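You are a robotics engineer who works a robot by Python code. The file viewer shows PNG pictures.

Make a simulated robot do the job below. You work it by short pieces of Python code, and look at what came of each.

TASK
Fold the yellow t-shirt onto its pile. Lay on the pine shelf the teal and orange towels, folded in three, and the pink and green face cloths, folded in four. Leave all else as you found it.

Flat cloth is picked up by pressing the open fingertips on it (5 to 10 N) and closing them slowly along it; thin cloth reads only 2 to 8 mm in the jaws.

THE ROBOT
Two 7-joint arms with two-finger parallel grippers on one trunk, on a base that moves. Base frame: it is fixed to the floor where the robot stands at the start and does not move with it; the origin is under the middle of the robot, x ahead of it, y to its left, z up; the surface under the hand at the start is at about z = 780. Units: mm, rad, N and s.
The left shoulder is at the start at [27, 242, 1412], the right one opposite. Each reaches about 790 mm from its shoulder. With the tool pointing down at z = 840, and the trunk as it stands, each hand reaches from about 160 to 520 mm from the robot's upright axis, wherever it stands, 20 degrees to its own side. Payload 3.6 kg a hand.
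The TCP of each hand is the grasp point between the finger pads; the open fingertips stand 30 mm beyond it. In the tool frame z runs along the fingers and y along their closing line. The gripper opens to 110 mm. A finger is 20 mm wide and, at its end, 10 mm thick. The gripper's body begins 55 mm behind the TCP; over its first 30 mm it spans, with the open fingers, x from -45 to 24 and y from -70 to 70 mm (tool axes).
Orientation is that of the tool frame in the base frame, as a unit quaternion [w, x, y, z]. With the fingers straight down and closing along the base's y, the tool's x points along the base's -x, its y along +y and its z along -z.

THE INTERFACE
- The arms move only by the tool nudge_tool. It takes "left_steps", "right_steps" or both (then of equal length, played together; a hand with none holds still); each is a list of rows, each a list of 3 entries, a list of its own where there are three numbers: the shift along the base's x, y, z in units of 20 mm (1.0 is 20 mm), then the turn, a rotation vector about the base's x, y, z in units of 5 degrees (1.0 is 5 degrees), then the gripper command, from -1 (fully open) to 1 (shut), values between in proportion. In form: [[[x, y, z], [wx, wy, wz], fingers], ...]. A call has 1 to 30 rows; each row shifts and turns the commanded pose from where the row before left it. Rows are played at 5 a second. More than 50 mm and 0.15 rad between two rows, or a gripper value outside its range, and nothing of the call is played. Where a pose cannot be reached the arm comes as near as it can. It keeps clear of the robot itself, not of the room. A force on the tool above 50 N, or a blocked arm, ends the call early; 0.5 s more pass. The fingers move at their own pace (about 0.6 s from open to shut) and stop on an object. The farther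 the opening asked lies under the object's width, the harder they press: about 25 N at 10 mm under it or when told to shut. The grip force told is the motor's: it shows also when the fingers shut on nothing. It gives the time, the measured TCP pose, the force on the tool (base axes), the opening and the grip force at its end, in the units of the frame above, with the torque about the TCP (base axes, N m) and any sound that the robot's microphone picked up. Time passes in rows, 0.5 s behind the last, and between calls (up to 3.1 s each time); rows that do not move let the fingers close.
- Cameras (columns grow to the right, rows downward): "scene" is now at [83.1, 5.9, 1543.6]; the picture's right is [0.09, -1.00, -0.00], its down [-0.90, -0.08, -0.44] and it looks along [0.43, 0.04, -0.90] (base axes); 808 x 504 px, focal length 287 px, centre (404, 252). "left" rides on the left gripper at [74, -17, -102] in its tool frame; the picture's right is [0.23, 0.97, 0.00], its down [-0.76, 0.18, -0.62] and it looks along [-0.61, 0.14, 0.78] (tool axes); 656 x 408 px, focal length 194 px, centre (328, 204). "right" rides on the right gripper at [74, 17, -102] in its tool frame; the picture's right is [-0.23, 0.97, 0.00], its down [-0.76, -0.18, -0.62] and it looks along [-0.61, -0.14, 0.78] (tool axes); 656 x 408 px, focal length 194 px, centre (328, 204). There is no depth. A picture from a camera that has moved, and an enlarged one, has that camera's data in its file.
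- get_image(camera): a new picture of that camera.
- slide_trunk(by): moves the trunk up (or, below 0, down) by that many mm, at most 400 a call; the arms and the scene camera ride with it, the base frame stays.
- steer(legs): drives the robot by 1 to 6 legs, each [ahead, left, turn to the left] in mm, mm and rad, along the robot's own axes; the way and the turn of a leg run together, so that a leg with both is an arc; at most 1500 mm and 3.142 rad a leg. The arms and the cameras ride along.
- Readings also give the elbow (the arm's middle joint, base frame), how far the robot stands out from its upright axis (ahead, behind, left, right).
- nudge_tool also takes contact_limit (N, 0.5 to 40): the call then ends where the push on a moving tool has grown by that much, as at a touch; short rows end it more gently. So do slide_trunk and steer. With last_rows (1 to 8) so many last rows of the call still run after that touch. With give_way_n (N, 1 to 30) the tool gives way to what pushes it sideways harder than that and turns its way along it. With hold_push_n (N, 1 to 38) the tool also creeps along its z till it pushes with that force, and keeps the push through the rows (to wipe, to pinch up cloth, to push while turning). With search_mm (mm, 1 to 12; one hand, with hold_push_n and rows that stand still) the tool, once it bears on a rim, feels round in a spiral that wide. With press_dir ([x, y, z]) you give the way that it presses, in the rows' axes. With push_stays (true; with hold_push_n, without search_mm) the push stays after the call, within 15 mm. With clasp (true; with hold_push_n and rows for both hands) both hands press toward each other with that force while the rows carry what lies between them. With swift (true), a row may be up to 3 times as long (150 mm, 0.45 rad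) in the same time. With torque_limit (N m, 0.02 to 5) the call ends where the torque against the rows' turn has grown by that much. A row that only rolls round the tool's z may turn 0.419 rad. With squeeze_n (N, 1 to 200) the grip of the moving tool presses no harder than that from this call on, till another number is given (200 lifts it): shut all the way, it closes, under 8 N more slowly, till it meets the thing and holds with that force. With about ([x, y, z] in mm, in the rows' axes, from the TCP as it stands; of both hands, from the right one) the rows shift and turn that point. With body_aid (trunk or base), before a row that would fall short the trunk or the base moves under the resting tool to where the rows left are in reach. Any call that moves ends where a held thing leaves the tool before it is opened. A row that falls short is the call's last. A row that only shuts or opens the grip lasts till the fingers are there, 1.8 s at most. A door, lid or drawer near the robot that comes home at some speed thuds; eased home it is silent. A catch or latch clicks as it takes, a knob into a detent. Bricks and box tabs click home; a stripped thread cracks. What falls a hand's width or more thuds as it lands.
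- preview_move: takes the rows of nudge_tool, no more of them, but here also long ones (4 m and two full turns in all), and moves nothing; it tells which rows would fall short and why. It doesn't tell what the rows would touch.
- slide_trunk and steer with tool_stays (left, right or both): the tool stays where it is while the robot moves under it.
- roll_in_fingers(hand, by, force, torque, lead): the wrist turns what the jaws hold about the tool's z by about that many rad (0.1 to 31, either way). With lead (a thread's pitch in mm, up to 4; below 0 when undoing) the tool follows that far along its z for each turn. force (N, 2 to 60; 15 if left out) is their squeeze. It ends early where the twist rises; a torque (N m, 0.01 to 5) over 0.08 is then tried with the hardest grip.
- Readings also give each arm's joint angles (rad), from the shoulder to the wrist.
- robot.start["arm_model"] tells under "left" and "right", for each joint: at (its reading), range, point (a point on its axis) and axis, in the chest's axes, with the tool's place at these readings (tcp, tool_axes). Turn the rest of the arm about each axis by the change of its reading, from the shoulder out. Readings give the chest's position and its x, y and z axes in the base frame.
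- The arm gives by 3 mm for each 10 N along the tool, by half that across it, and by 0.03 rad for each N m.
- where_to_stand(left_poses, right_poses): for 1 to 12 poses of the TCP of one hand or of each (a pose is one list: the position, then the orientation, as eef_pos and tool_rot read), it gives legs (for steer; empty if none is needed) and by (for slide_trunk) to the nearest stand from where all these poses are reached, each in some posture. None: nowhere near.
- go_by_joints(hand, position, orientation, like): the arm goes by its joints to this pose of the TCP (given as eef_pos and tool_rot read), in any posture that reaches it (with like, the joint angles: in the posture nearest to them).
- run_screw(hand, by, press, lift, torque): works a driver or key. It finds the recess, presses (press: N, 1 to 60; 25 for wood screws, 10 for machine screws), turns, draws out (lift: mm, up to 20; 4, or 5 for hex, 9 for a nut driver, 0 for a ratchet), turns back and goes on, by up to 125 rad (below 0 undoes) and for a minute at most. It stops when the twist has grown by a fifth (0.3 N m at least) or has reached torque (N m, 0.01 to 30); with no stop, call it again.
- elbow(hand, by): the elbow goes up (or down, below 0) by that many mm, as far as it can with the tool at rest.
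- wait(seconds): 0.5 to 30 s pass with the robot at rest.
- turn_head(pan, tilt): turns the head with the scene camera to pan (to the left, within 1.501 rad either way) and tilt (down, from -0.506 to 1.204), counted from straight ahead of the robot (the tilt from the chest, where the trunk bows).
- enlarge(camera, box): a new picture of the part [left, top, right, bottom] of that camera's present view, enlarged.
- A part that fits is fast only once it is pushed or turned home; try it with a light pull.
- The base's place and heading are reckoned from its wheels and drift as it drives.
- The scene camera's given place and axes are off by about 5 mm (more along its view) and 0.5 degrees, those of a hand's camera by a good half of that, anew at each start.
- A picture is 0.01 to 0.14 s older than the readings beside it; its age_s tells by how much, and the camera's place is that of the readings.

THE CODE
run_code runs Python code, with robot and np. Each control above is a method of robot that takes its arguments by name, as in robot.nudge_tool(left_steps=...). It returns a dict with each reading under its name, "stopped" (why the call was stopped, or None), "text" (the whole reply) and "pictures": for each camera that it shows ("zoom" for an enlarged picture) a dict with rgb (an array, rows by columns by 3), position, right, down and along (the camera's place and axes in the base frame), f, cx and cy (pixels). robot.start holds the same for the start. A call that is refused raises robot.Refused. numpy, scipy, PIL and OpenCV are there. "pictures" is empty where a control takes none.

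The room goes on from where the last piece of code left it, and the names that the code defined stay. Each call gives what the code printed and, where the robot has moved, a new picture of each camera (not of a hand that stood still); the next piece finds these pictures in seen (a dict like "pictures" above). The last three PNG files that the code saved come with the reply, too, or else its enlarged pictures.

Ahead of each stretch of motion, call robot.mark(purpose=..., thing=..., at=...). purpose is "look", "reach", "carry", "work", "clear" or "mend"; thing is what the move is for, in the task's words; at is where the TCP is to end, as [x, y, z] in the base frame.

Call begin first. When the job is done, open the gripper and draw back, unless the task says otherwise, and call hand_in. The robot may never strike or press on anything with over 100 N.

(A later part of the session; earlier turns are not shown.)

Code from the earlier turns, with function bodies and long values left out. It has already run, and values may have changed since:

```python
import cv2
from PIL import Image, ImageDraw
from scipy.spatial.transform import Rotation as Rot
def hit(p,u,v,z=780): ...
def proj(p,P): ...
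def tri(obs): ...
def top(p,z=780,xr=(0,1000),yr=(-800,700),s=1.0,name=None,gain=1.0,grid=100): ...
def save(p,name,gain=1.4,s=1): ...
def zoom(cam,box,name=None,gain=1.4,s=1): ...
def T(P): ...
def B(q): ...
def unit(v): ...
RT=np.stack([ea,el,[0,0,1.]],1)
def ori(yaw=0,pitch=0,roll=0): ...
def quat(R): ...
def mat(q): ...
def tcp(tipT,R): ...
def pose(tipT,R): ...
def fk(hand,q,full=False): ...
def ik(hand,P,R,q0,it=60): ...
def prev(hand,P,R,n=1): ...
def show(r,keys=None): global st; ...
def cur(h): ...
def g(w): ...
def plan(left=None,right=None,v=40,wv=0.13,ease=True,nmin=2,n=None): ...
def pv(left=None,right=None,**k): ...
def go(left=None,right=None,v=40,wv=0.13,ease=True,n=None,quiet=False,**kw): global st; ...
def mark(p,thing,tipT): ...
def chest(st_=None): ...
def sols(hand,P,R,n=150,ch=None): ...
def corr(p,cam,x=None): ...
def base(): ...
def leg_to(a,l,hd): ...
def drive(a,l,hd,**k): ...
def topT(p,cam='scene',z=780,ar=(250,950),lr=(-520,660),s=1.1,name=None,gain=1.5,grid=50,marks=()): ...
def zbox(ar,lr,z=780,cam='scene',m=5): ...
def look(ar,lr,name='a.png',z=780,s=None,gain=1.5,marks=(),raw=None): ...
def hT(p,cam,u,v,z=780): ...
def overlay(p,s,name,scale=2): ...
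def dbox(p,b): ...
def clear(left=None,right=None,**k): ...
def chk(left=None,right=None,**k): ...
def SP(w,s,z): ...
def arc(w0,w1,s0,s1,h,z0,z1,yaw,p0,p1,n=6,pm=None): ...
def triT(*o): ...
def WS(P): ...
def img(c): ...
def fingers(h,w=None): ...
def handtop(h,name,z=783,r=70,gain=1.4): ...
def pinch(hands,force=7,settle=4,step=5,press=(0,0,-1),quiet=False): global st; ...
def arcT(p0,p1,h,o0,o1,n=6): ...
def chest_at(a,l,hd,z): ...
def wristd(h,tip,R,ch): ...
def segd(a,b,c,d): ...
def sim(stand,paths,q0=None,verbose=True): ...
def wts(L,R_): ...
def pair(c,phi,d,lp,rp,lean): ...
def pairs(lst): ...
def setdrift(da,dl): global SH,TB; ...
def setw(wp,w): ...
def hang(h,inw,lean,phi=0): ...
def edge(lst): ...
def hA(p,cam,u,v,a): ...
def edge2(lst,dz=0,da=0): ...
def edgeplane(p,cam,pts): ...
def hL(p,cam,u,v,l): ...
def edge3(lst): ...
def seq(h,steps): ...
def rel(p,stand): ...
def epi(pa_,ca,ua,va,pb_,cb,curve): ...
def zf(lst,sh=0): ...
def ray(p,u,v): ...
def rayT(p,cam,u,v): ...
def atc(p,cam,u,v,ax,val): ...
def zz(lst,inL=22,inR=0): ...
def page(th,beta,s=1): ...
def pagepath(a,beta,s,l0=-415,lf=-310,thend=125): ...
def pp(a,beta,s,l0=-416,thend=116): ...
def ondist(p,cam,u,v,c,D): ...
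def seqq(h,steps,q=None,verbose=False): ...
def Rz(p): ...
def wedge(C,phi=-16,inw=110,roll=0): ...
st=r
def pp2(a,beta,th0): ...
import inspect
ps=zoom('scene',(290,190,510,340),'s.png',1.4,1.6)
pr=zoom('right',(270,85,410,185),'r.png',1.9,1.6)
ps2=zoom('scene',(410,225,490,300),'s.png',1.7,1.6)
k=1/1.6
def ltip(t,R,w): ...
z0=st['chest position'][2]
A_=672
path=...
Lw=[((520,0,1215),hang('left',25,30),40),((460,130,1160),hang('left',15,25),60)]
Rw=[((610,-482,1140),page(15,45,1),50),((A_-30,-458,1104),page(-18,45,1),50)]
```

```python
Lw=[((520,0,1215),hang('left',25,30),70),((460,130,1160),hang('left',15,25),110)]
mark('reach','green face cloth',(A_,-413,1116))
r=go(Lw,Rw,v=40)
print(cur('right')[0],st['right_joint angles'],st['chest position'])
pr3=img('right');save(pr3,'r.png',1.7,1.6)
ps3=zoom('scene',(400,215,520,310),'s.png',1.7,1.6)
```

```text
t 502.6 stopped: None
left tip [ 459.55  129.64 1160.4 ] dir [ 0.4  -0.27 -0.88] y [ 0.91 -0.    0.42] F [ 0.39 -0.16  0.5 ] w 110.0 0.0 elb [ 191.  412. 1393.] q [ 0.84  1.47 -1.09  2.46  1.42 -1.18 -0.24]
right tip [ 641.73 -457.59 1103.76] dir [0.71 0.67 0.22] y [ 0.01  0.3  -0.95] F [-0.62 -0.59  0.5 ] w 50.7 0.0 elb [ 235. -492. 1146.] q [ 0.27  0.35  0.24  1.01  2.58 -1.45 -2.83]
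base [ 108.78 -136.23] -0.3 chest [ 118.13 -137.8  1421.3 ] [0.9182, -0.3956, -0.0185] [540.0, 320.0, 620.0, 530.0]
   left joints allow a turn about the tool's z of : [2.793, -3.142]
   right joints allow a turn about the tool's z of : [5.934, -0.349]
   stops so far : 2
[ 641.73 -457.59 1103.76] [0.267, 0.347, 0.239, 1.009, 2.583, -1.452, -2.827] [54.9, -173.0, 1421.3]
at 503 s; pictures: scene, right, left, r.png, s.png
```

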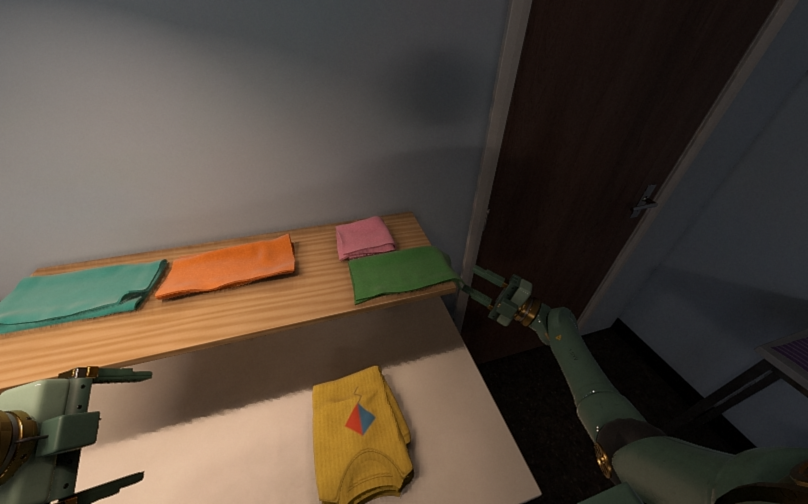

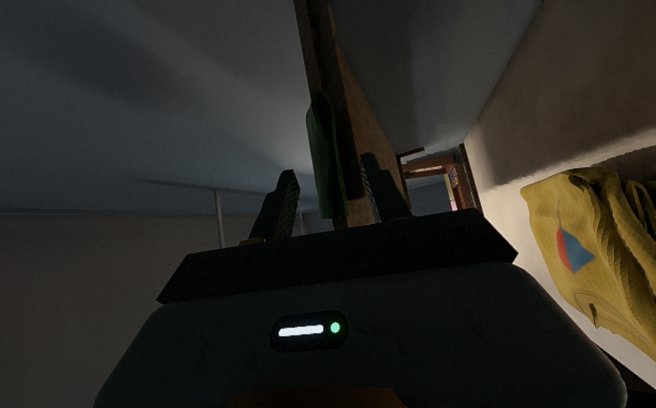

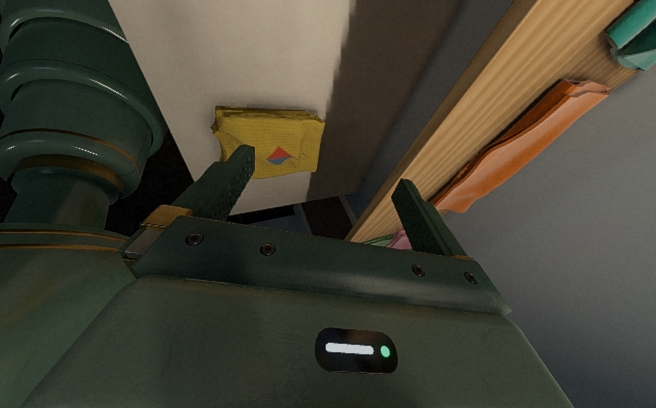

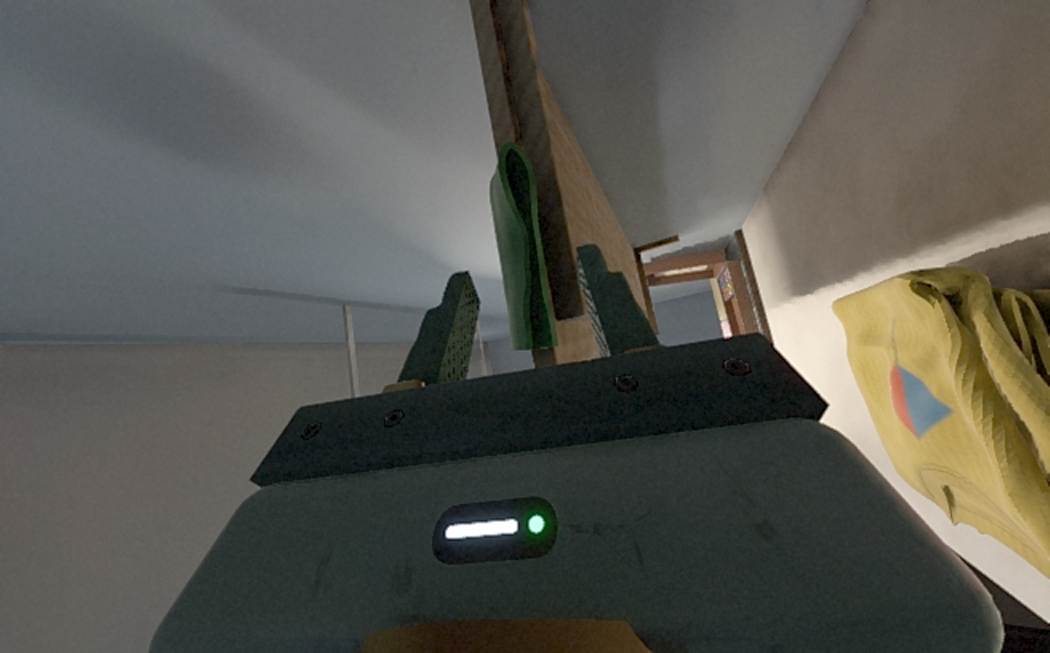

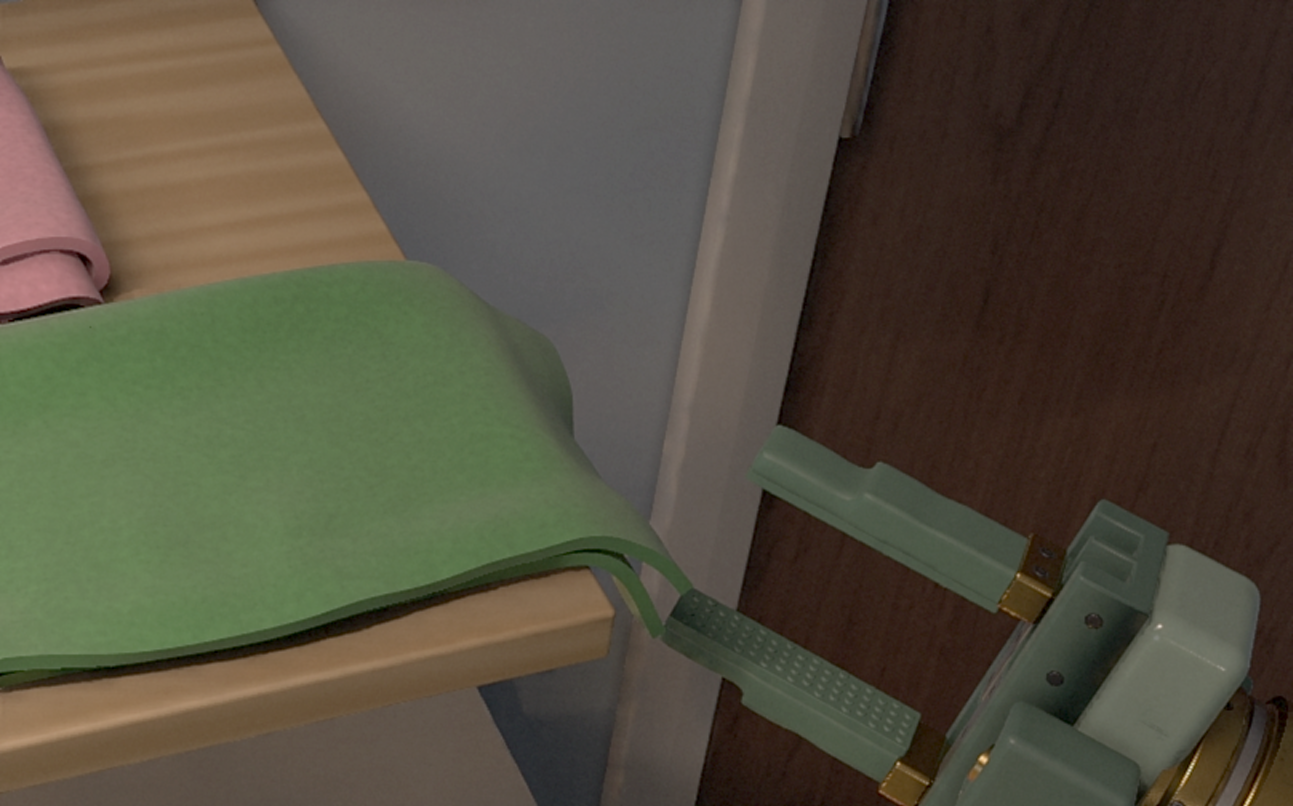

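```python
pr4=zoom('right',(250,75,420,240),'r.png',2.2,1.6)
save(pr,'r0.png',2.2,1.6)
print(T(np.array(pr4['position'])),T(np.array(pr['position'])))
```

```text
[ 599.65 -590.65 1042.7 ] [ 514.81 -592.44 1245.2 ]
at 503 s; pictures: r.png, r0.png
```

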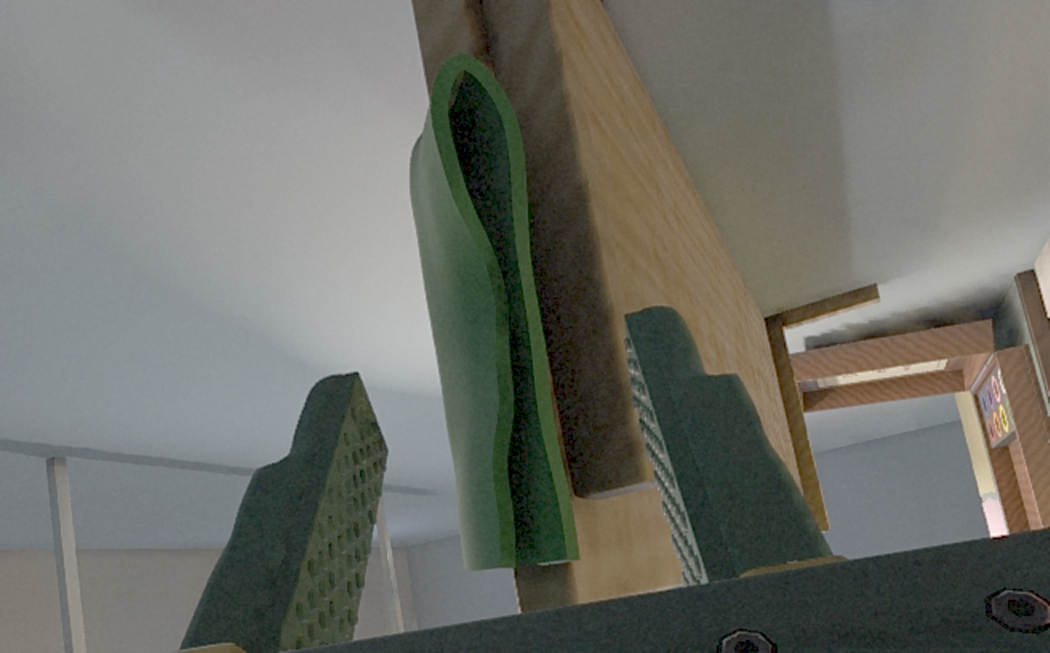

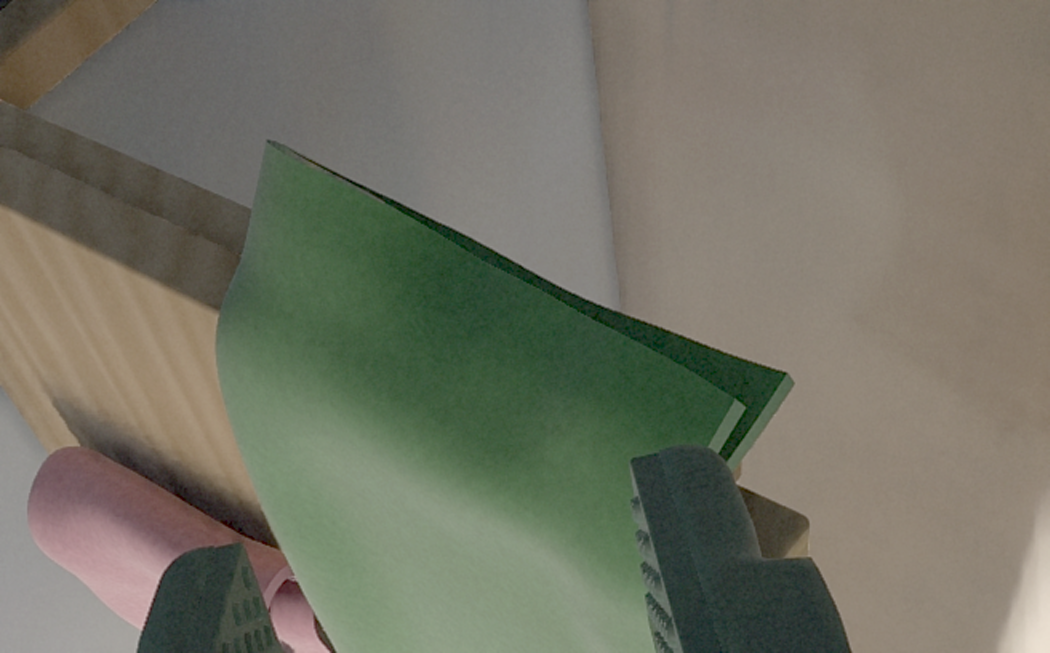

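```python
def epi_tri(pa,pts_a,pb,pts_b):
    # dense polyline match by smallest ray distance
    A_l=np.array(pts_a,float);out=[]
    for (u,v) in pts_b:
        best=None
        for i in range(len(A_l)-1):
            for f in np.linspace(0,1,60):
                w=A_l[i]*(1-f)+A_l[i+1]*f
                X,e=triT(('right',pa,w[0]*k,w[1]*k),('right',pb,u*k,v*k))
                if best is None or e[0]<best[1]:best=(X,e[0],w)
        out.append(best);print((u,v),best[0].round(1),best[1],best[2].round())
print('low corner',triT(('right',pr4,574*k,559*k),('right',pr,790*k,378*k)))
print('top corner',triT(('right',pr4,507*k,567*k),('right',pr,741*k,402*k)))
print('back',triT(('right',pr4,480*k,62*k),('right',pr,268*k,141*k)))
print('low edge');epi_tri(pr,[(268,141),(400,203),(560,286),(680,337),(790,374)],pr4,[(522,150),(530,260),(543,350),(560,450)])
print('top edge');epi_tri(pr,[(268,141),(400,210),(550,293),(660,353),(738,398)],pr4,[(455,190),(495,280),(507,370),(502,470)])
for l_ in (-402,-398,-390): print(l_,'bracket front-bottom corner',atc(pr4,'right',588*k,497*k,1,l_).round(),'bracket lower outer edge',atc(pr4,'right',560*k,380*k,1,l_).round(),'shelf top edge',atc(pr4,'right',515*k,590*k,1,l_).round(),'shelf bottom edge',atc(pr4,'right',577*k,590*k,1,l_).round(), atc(pr4,'right',415*k,10*k,1,l_).round(),atc(pr4,'right',467*k,10*k,1,l_).round())
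print('bracket outer-lower edge');epi_tri(pr,[(0,100),(252,209)],pr4,[(482,5),(495,50)])
print('shelf top edge');epi_tri(pr,[(0,205),(220,310)],pr4,[(414,5),(428,90)])
```

```text
low corner (array([ 602.59, -425.83, 1105.92]), array([2.4, 2.4]))
top corner (array([ 603.25, -432.96, 1120.05]), array([2.4, 2.4]))
back (array([ 727.97, -435.26, 1105.  ]), array([0.5, 0.5]))
low edge
(522, 150) [ 706.  -427.9 1100.7] 0.0 [366. 187.]
(530, 260) [ 678.  -428.2 1103.7] 0.1 [457. 233.]
(543, 350) [ 655.8 -426.7 1105. ] 0.0 [541. 276.]
(560, 450) [ 631.  -425.9 1105.5] 0.1 [645. 322.]
top edge
(455, 190) [ 694.4 -442.2 1113.8] 0.1 [346. 182.]
(495, 280) [ 673.3 -434.8 1110.9] 0.0 [446. 235.]
(507, 370) [ 651.6 -433.1 1112.5] 0.0 [530. 282.]
(502, 470) [ 628.  -435.4 1117.1] 0.1 [615. 329.]
-402 bracket front-bottom corner [ 621. -402. 1109.] bracket lower outer edge [ 655. -402. 1111.] shelf top edge [ 600. -402. 1135.] shelf bottom edge [ 598. -402. 1117.] [ 781. -402. 1136.] [ 772. -402. 1119.]
-398 bracket front-bottom corner [ 622. -398. 1110.] bracket lower outer edge [ 656. -398. 1112.] shelf top edge [ 600. -398. 1137.] shelf bottom edge [ 598. -398. 1118.] [ 785. -398. 1138.] [ 776. -398. 1120.]
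-390 bracket front-bottom corner [ 623. -390. 1113.] bracket lower outer edge [ 658. -390. 1115.] shelf top edge [ 601. -390. 1141.] shelf bottom edge [ 598. -390. 1121.] [ 792. -390. 1142.] [ 783. -390. 1124.]
bracket outer-lower edge
(482, 5) [ 757.2 -417.4 1108.3] 0.1 [201. 187.]
(495, 50) [ 744.1 -416.  1107.4] 0.0 [243. 205.]
shelf top edge
(414, 5) [ 774.3 -410.7 1131.6] 0.1 [101. 253.]
(428, 90) [ 746.9 -410.5 1131.7] 0.2 [175. 289.]
at 503 s; pictures: none, as the robot has not moved
```

```python
print('bracket');epi_tri(pr,[(0,100),(252,209)],pr4,[(520,5),(535,5),(550,5)])
t_,R_=cur('right');RR=RT.T@R_
for nm,sy,sx,uv in [('low -x',1,-1,(664,632)),('low +x',1,1,(690,590)),('up -x (inner)',-1,-1,(752,472)),('up +x outer',-1.4,1,(780,427))]:
    P=t_+RR[:,1]*25.35*sy+RR[:,0]*10*sx
    print(nm,P.round(1),atc(ps3,'scene',uv[0]*k,uv[1]*k,2,P[2]).round(1),atc(ps3,'scene',uv[0]*k,uv[1]*k,0,P[0]).round(1))
for z_ in (1128,1132,1135):print('shelf corner',atc(ps3,'scene',590*k,568*k,2,z_).round(1),atc(ps3,'scene',612*k,612*k,2,z_).round(1),atc(ps3,'scene',256*k,2*k,2,z_).round(1),atc(ps3,'scene',405*k,260*k,2,z_).round(1))
```

```text
bracket
(520, 5) [ 759.7 -407.7 1100.7] 0.1 [231. 200.]
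(535, 5) [ 761.1 -403.8 1097.8] 0.2 [239. 203.]
(550, 5) [ 762.  -399.6 1094.6] 0.0 [252. 209.]
low -x [ 634.8 -443.1 1081.7] [ 623.1 -434.1 1081.7] [ 634.8 -441.9 1067.3]
low +x [ 649.  -456.7 1077.5] [ 639.3 -450.8 1077.5] [ 649.  -457.4 1065.9]
up -x (inner) [ 634.5 -458.5 1130. ] [ 630.7 -457.2 1130. ] [ 634.5 -459.9 1125.8]
up +x outer [ 648.6 -475.1 1135.5] [ 639.7 -469.5 1135.5] [ 648.6 -475.9 1126.1]
shelf corner [ 611.9 -400.8 1128. ] [ 595.8 -399.5 1128. ] [ 898.8 -405.2 1128. ] [ 747.7 -401.9 1128. ]
shelf corner [ 608.4 -398.7 1132. ] [ 592.5 -397.5 1132. ] [ 892.8 -403.1 1132. ] [ 743.  -399.8 1132. ]
shelf corner [ 605.8 -397.1 1135. ] [ 590.  -395.9 1135. ] [ 888.3 -401.5 1135. ] [ 739.5 -398.3 1135. ]
at 503 s; pictures: none, as the robot has not moved
```

```python
A_=672
Rw=[((A_,-427,1113),page(-18,45,1),50),((A_,-429,1130),page(-18,45,1),50),((A_,-430,1143),page(-14,45,1),46),((A_,-423,1152),page(-8,45,1),38)]
mark('reach','green face cloth',Rw[-1][0])
if chk(None,Rw,v=10):
    r=go(None,Rw,v=10,contact_limit=5)
    pr5=zoom('right',(250,105,420,250),'r.png',2.2,1.6)
    ps5=zoom('scene',(400,215,520,310),'s.png',1.7,1.6)
```

```text
right {'body_sh': 49, 'tip_sh': 26, 'ikerr': 0} q [ 0.28  0.38  0.14  1.27  2.32 -1.2  -2.74]
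11 rows; every row is in reach
t 506.8 stopped: None
left tip [ 460.02  130.06 1160.4 ] dir [ 0.4  -0.27 -0.88] y [ 0.91 -0.    0.42] F [ 0.35 -0.07  0.4 ] w 110.0 0.0 elb [ 191.  412. 1393.] q [ 0.84  1.47 -1.09  2.46  1.42 -1.18 -0.24]
right tip [ 672.12 -423.07 1151.57] dir [0.71 0.7  0.1 ] y [-0.    0.14 -0.99] F [-0.3  -0.56  0.6 ] w 39.6 0.0 elb [ 248. -467. 1142.] q [ 0.31  0.25  0.32  1.28  2.17 -1.36 -2.63]
base [ 108.78 -136.23] -0.3 chest [ 118.19 -137.67 1421.5 ] [0.9183, -0.3956, -0.0184] [570.0, 320.0, 620.0, 500.0]
   right joints allow a turn about the tool's z of : [6.109, -0.524]
   stops so far : 2
at 507 s; pictures: scene, right, r.png, s.png
```

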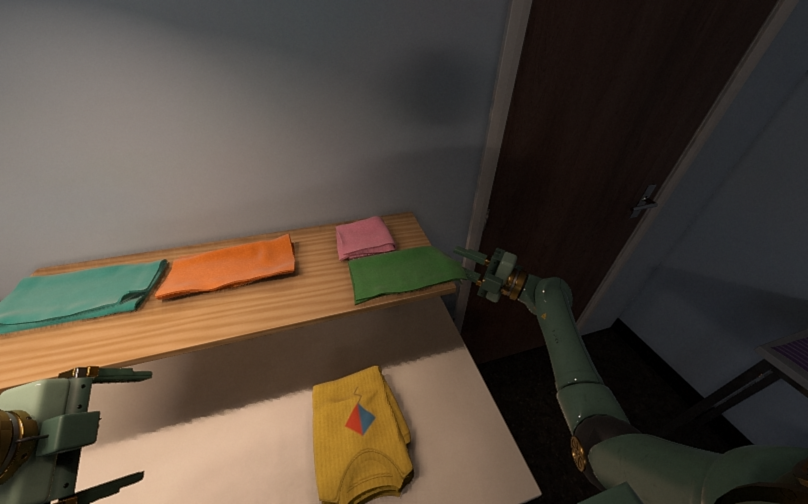

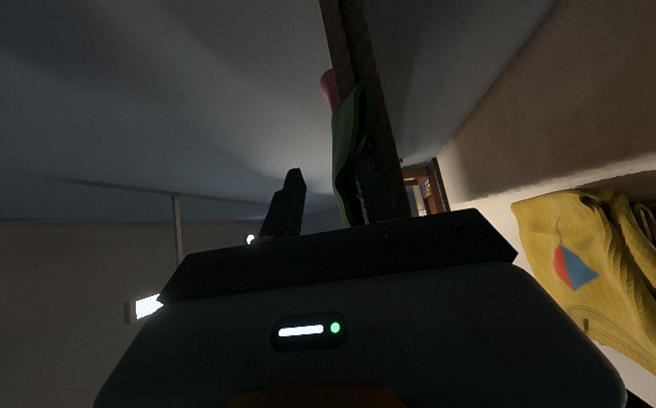

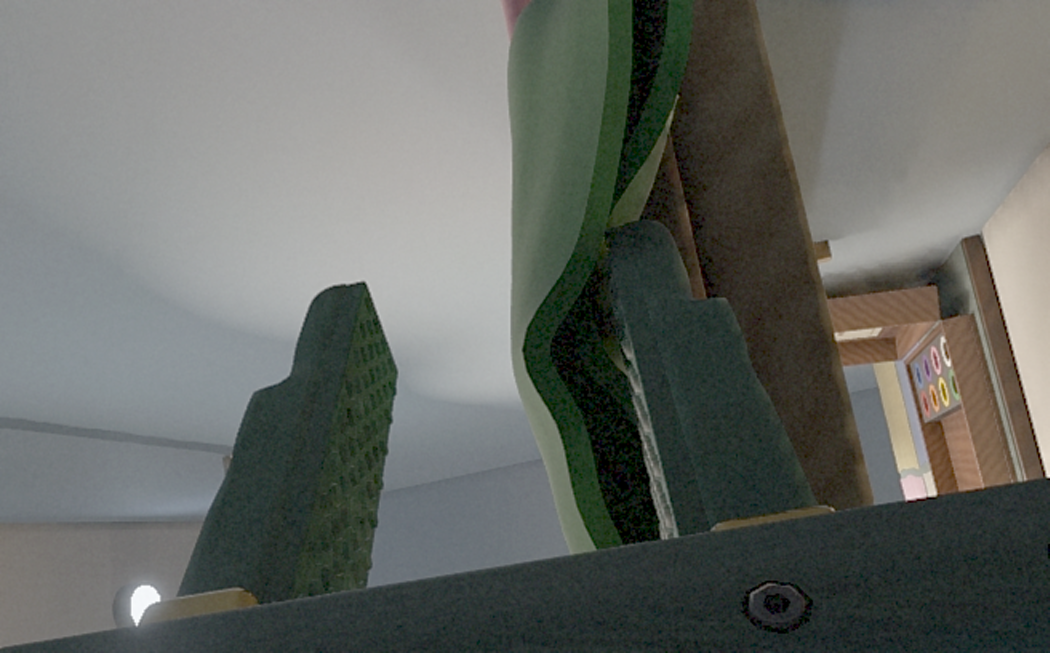

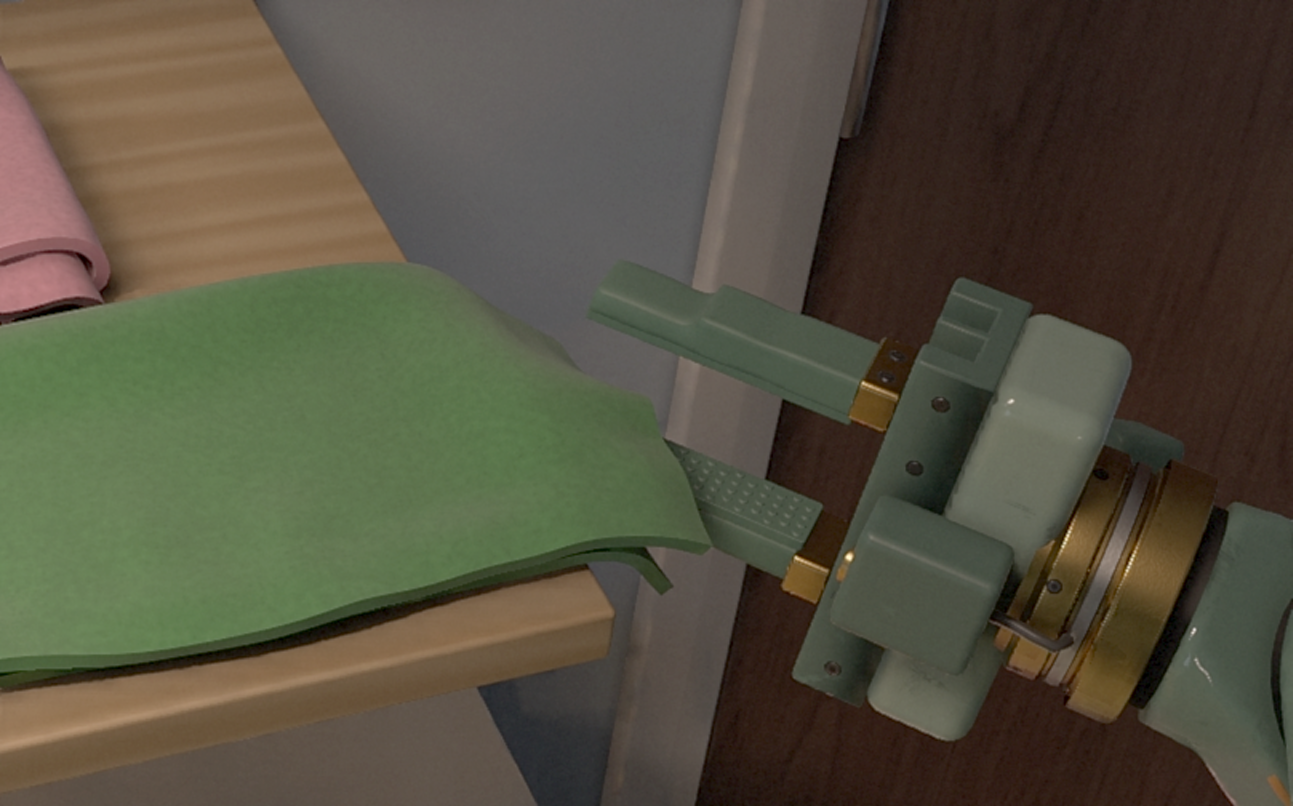

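```python
ims=[robot.enlarge(camera='right',box=[315,135,395,230])['pictures']['zoom']['rgb'].astype(float) for i in range(5)]
m=np.mean(ims,0);im=np.clip(255*(m/60.)**(1/1.5),0,255).astype('u1');Image.fromarray(cv2.resize(im,None,fx=2,fy=2,interpolation=cv2.INTER_CUBIC)).save('r.png')
```

```text
at 507 s; pictures: r.png
```

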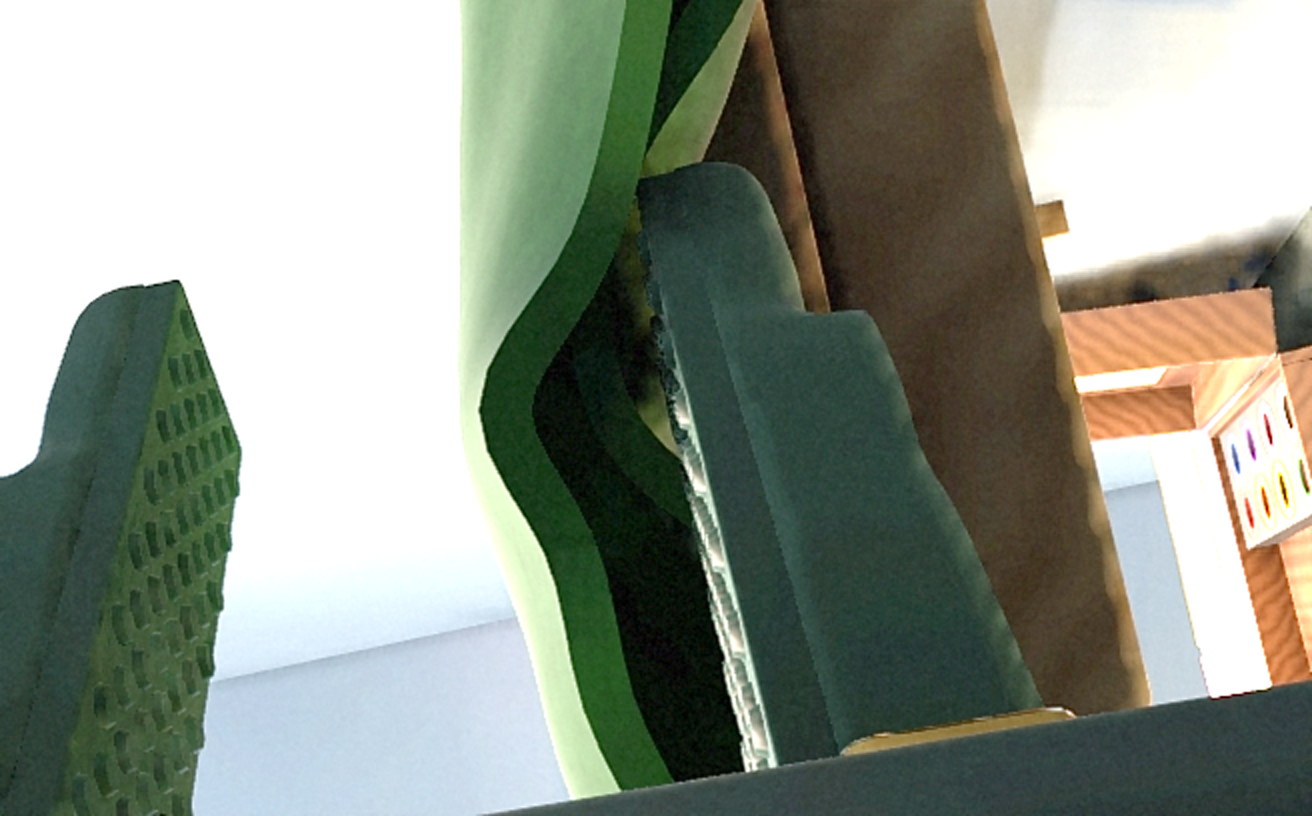

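```python
mark('reach','green face cloth',(A_,-420,1143))
r=go(None,[((A_,-420,1143),page(0,45,1),0)],n=5,quiet=True)
print(st['right_opening'] if 'right_opening' in st else {k_:v for k_,v in st.items() if 'right' in k_ and ('open' in k_ or 'grip' in k_)},cur('right')[0])
Rw=[((A_,l,z),page(th,45,1),0) for l,z,th in[(-417,1160,12),(-402,1193,35),(-362,1233,60),(-314,1245,82)]]
print(chk(None,Rw,v=25))
ps5=zoom('scene',(400,215,520,310),'s.png',1.7,1.6)
pr5=zoom('right',(250,105,420,250),'r.png',2.2,1.6)
```

```text
{'right_gripper_width': 4.5, 'right_gripper_force': 25.0} [ 672.37 -420.54 1143.44]
right {'body_sh': 54, 'tip_sh': 27, 'ikerr': 0} q [ 0.75  0.41 -0.51  1.96  1.07 -2.   -1.77]
13 rows; every row is in reach
True
at 509 s; pictures: scene, right, s.png, r.png
```

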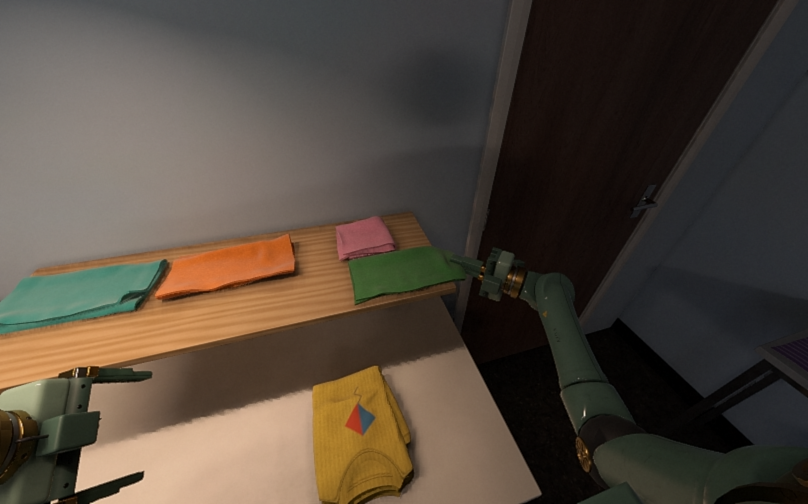

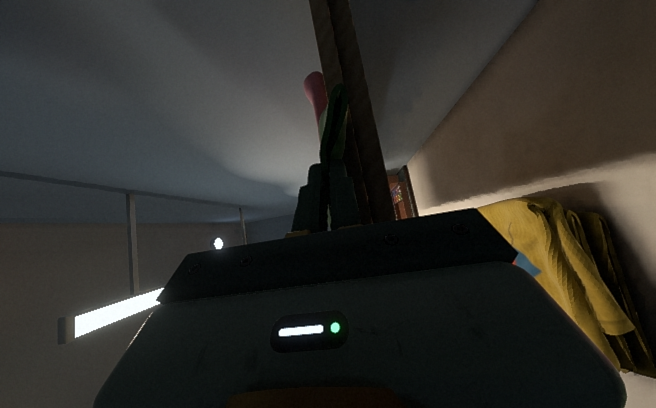

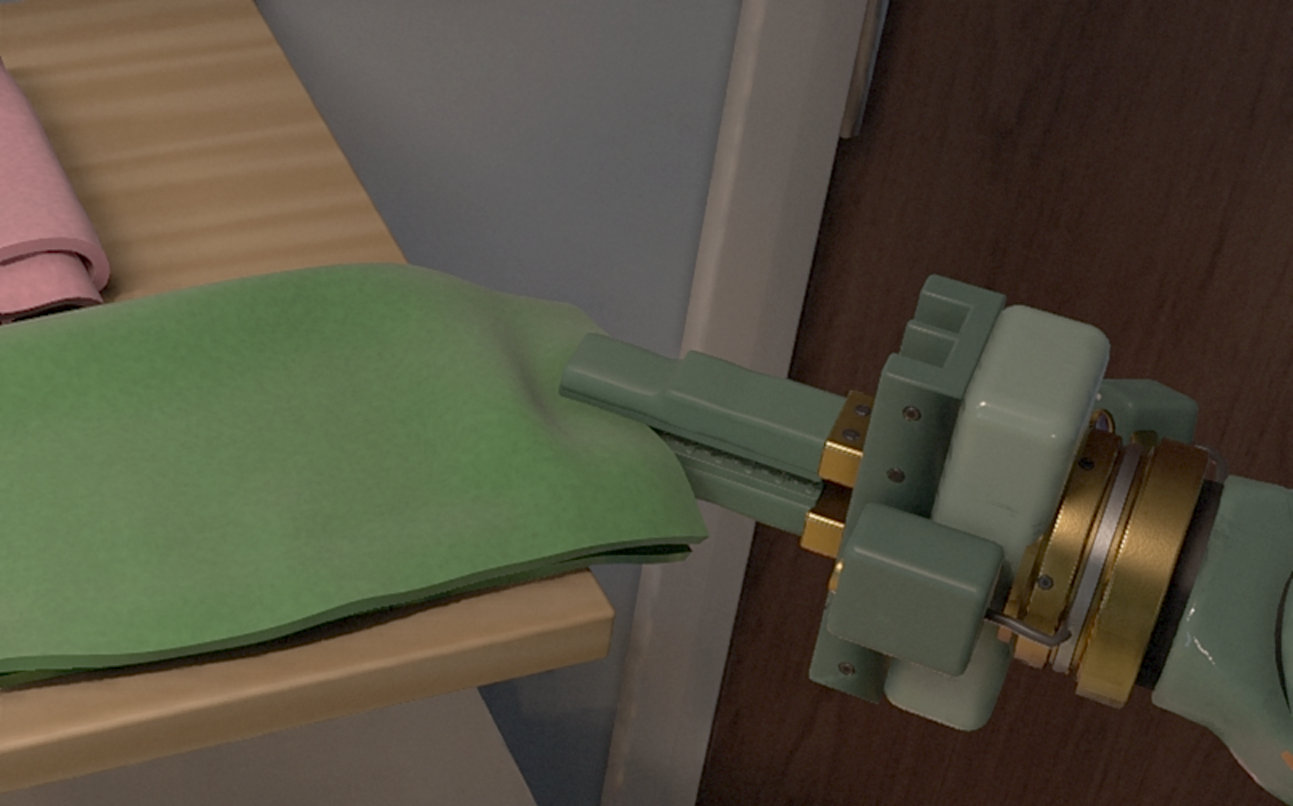

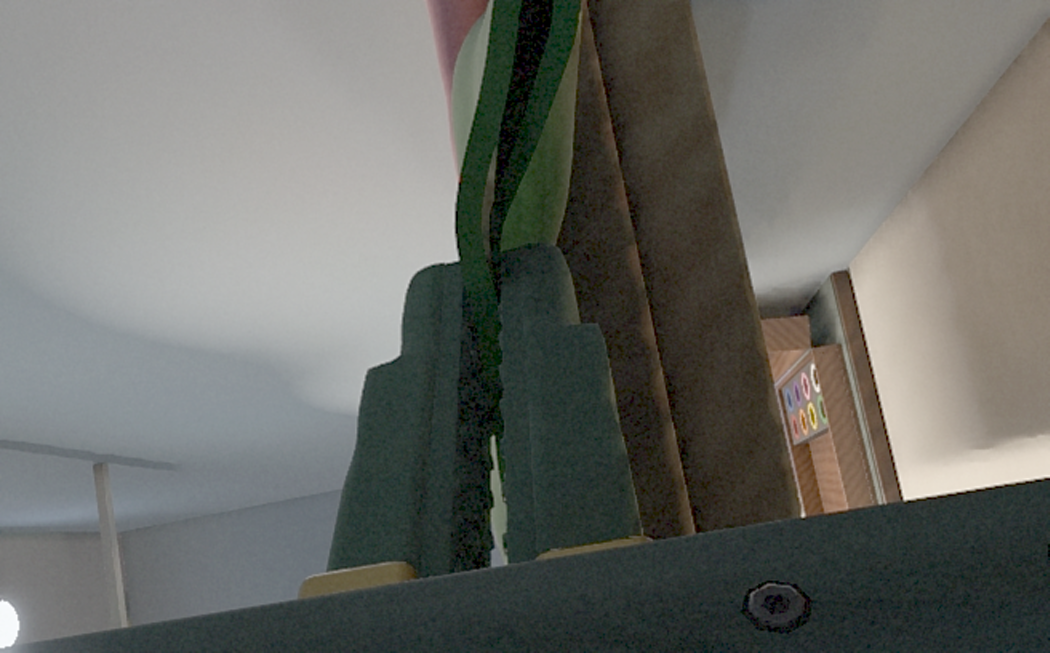

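```python
Rw=[((A_,l,z),page(th,45,1),0) for l,z,th in[(-416,1160,12),(-400,1192,35),(-360,1231,60),(-312,1243,82)]]
mark('work','green face cloth',(A_,-220,1166))
r=go(None,Rw,v=22,wv=0.11)
ps6=zoom('scene',(310,200,490,330),'s.png',1.6,1.6)
```

```text
t 512.6 stopped: None
left tip [ 460.08  130.19 1160.4 ] dir [ 0.4  -0.27 -0.88] y [ 0.91 -0.    0.42] F [ 0.39 -0.16  0.4 ] w 110.0 0.1 elb [ 191.  412. 1393.] q [ 0.84  1.47 -1.09  2.46  1.41 -1.18 -0.24]
right tip [ 671.82 -312.1  1241.49] dir [ 0.71  0.1  -0.7 ] y [-0.   -0.99 -0.14] F [-0.05 -0.13  0.  ] w 4.5 24.7 elb [ 348. -486. 1216.] q [ 0.73  0.39 -0.49  1.96  1.05 -2.   -1.78]
base [ 108.78 -136.23] -0.3 chest [ 117.83 -137.6  1422.2 ] [0.9183, -0.3955, -0.0183] [570.0, 320.0, 620.0, 420.0]
   right joints allow a turn about the tool's z of : [2.269, -1.396]
   stops so far : 2
at 513 s; pictures: scene, right, s.png
```

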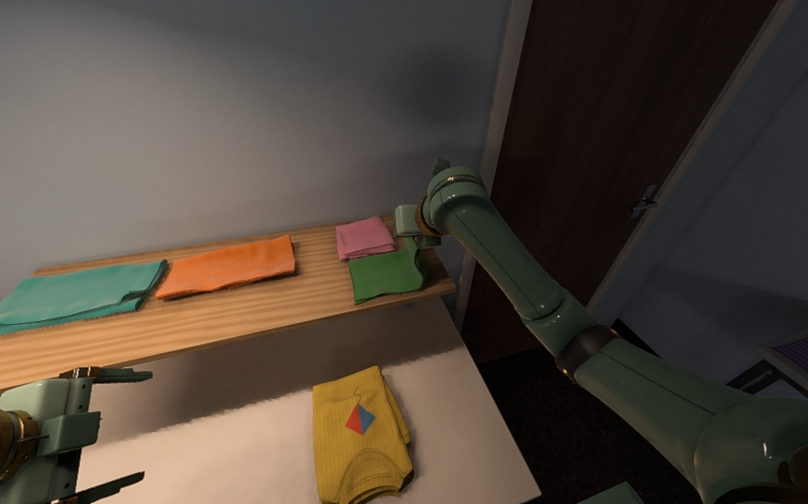

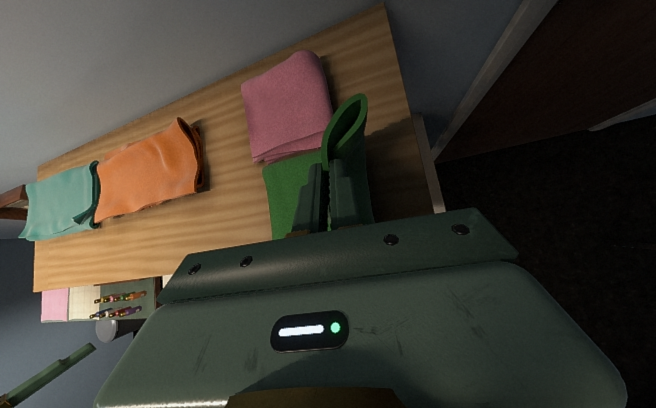

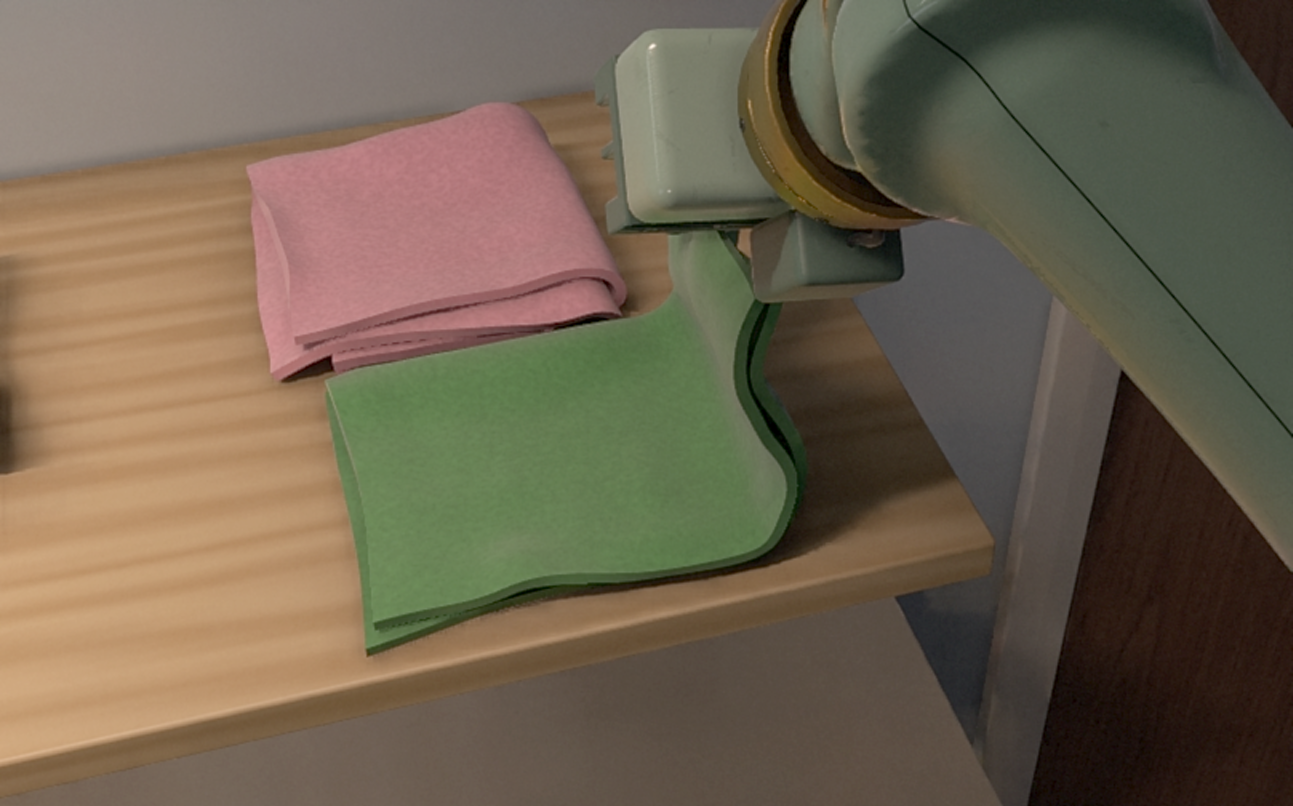

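```python
for n_,(u,v) in dict(FLlow=(368,654),FLtop=(376,625),midL=(350,500),BL=(327,382),pinkFL=(277,378),pinkLow=(333,360)).items(): print(n_,hT(ps6,'scene',u*k,v*k,1132).round())
pr6=zoom('right',(225,80,400,250),'r.png',1.8,1.6)
handtop_src=inspect.getsource(handtop);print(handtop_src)
```

```text
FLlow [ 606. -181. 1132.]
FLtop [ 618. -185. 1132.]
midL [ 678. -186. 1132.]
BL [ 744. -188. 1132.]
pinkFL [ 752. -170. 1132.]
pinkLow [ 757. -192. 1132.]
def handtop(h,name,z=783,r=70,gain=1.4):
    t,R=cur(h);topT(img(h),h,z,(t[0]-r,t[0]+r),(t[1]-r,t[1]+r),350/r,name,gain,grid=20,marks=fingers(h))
at 513 s; pictures: r.png
```

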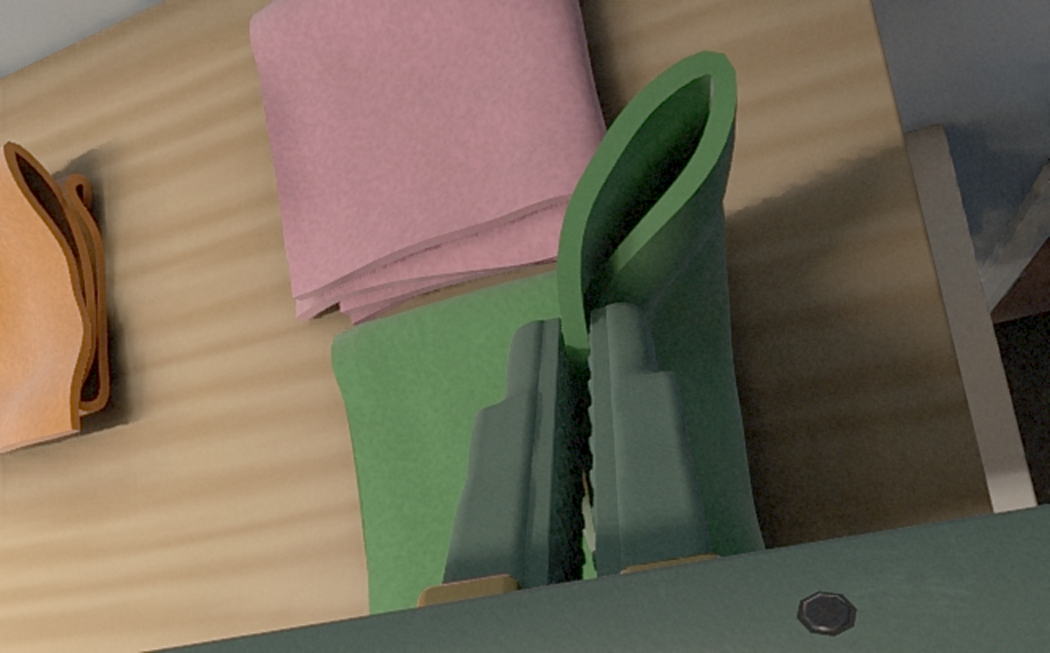

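```python
for u,v in [(333,345),(355,450),(368,600)]:print(hT(pr6,'right',u*k,v*k,1140).round())
print('back loop',atc(pr6,'right',718*k,58*k,2,1252).round())
Rw=[((A_-d,l,z),page(th,45,1),0) for d,l,z,th in[(0,-270,1229,98),(1,-236,1196,110),(2,-217,1166,116)]]
if chk(None,Rw,v=20):
    r=go(None,Rw,v=20,wv=0.10)
    ps7=zoom('scene',(310,200,490,330),'s.png',1.6,1.6)
    pr7=zoom('right',(225,80,400,250),'r.png',1.8,1.6)
```

```text
[ 731. -183. 1140.]
[ 687. -186. 1140.]
[ 629. -183. 1140.]
back loop [ 718. -349. 1252.]
right {'body_sh': 37, 'tip_sh': 38, 'ikerr': 0} q [ 0.84  0.1  -1.    1.61  0.66 -2.22 -1.7 ]
9 rows; every row is in reach
t 515.1 stopped: None
left tip [ 460.13  130.33 1160.3 ] dir [ 0.4  -0.27 -0.88] y [ 0.91 -0.    0.42] F [ 0.21 -0.24  0.3 ] w 110.0 0.1 elb [ 191.  412. 1393.] q [ 0.84  1.47 -1.09  2.46  1.41 -1.18 -0.24]
right tip [ 669.87 -216.63 1166.04] dir [ 0.71 -0.31 -0.64] y [ 0.   -0.9   0.44] F [-0.26  0.11 -0.1 ] w 4.5 25.2 elb [ 377. -389. 1221.] q [ 0.84  0.1  -1.    1.61  0.67 -2.23 -1.69]
base [ 108.78 -136.23] -0.3 chest [ 117.81 -137.28 1422.2 ] [0.9183, -0.3956, -0.0183] [570.0, 320.0, 620.0, 320.0]
   right joints allow a turn about the tool's z of : [1.92, -1.745]
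   stops so far : 2
at 515 s; pictures: scene, right, s.png, r.png
```

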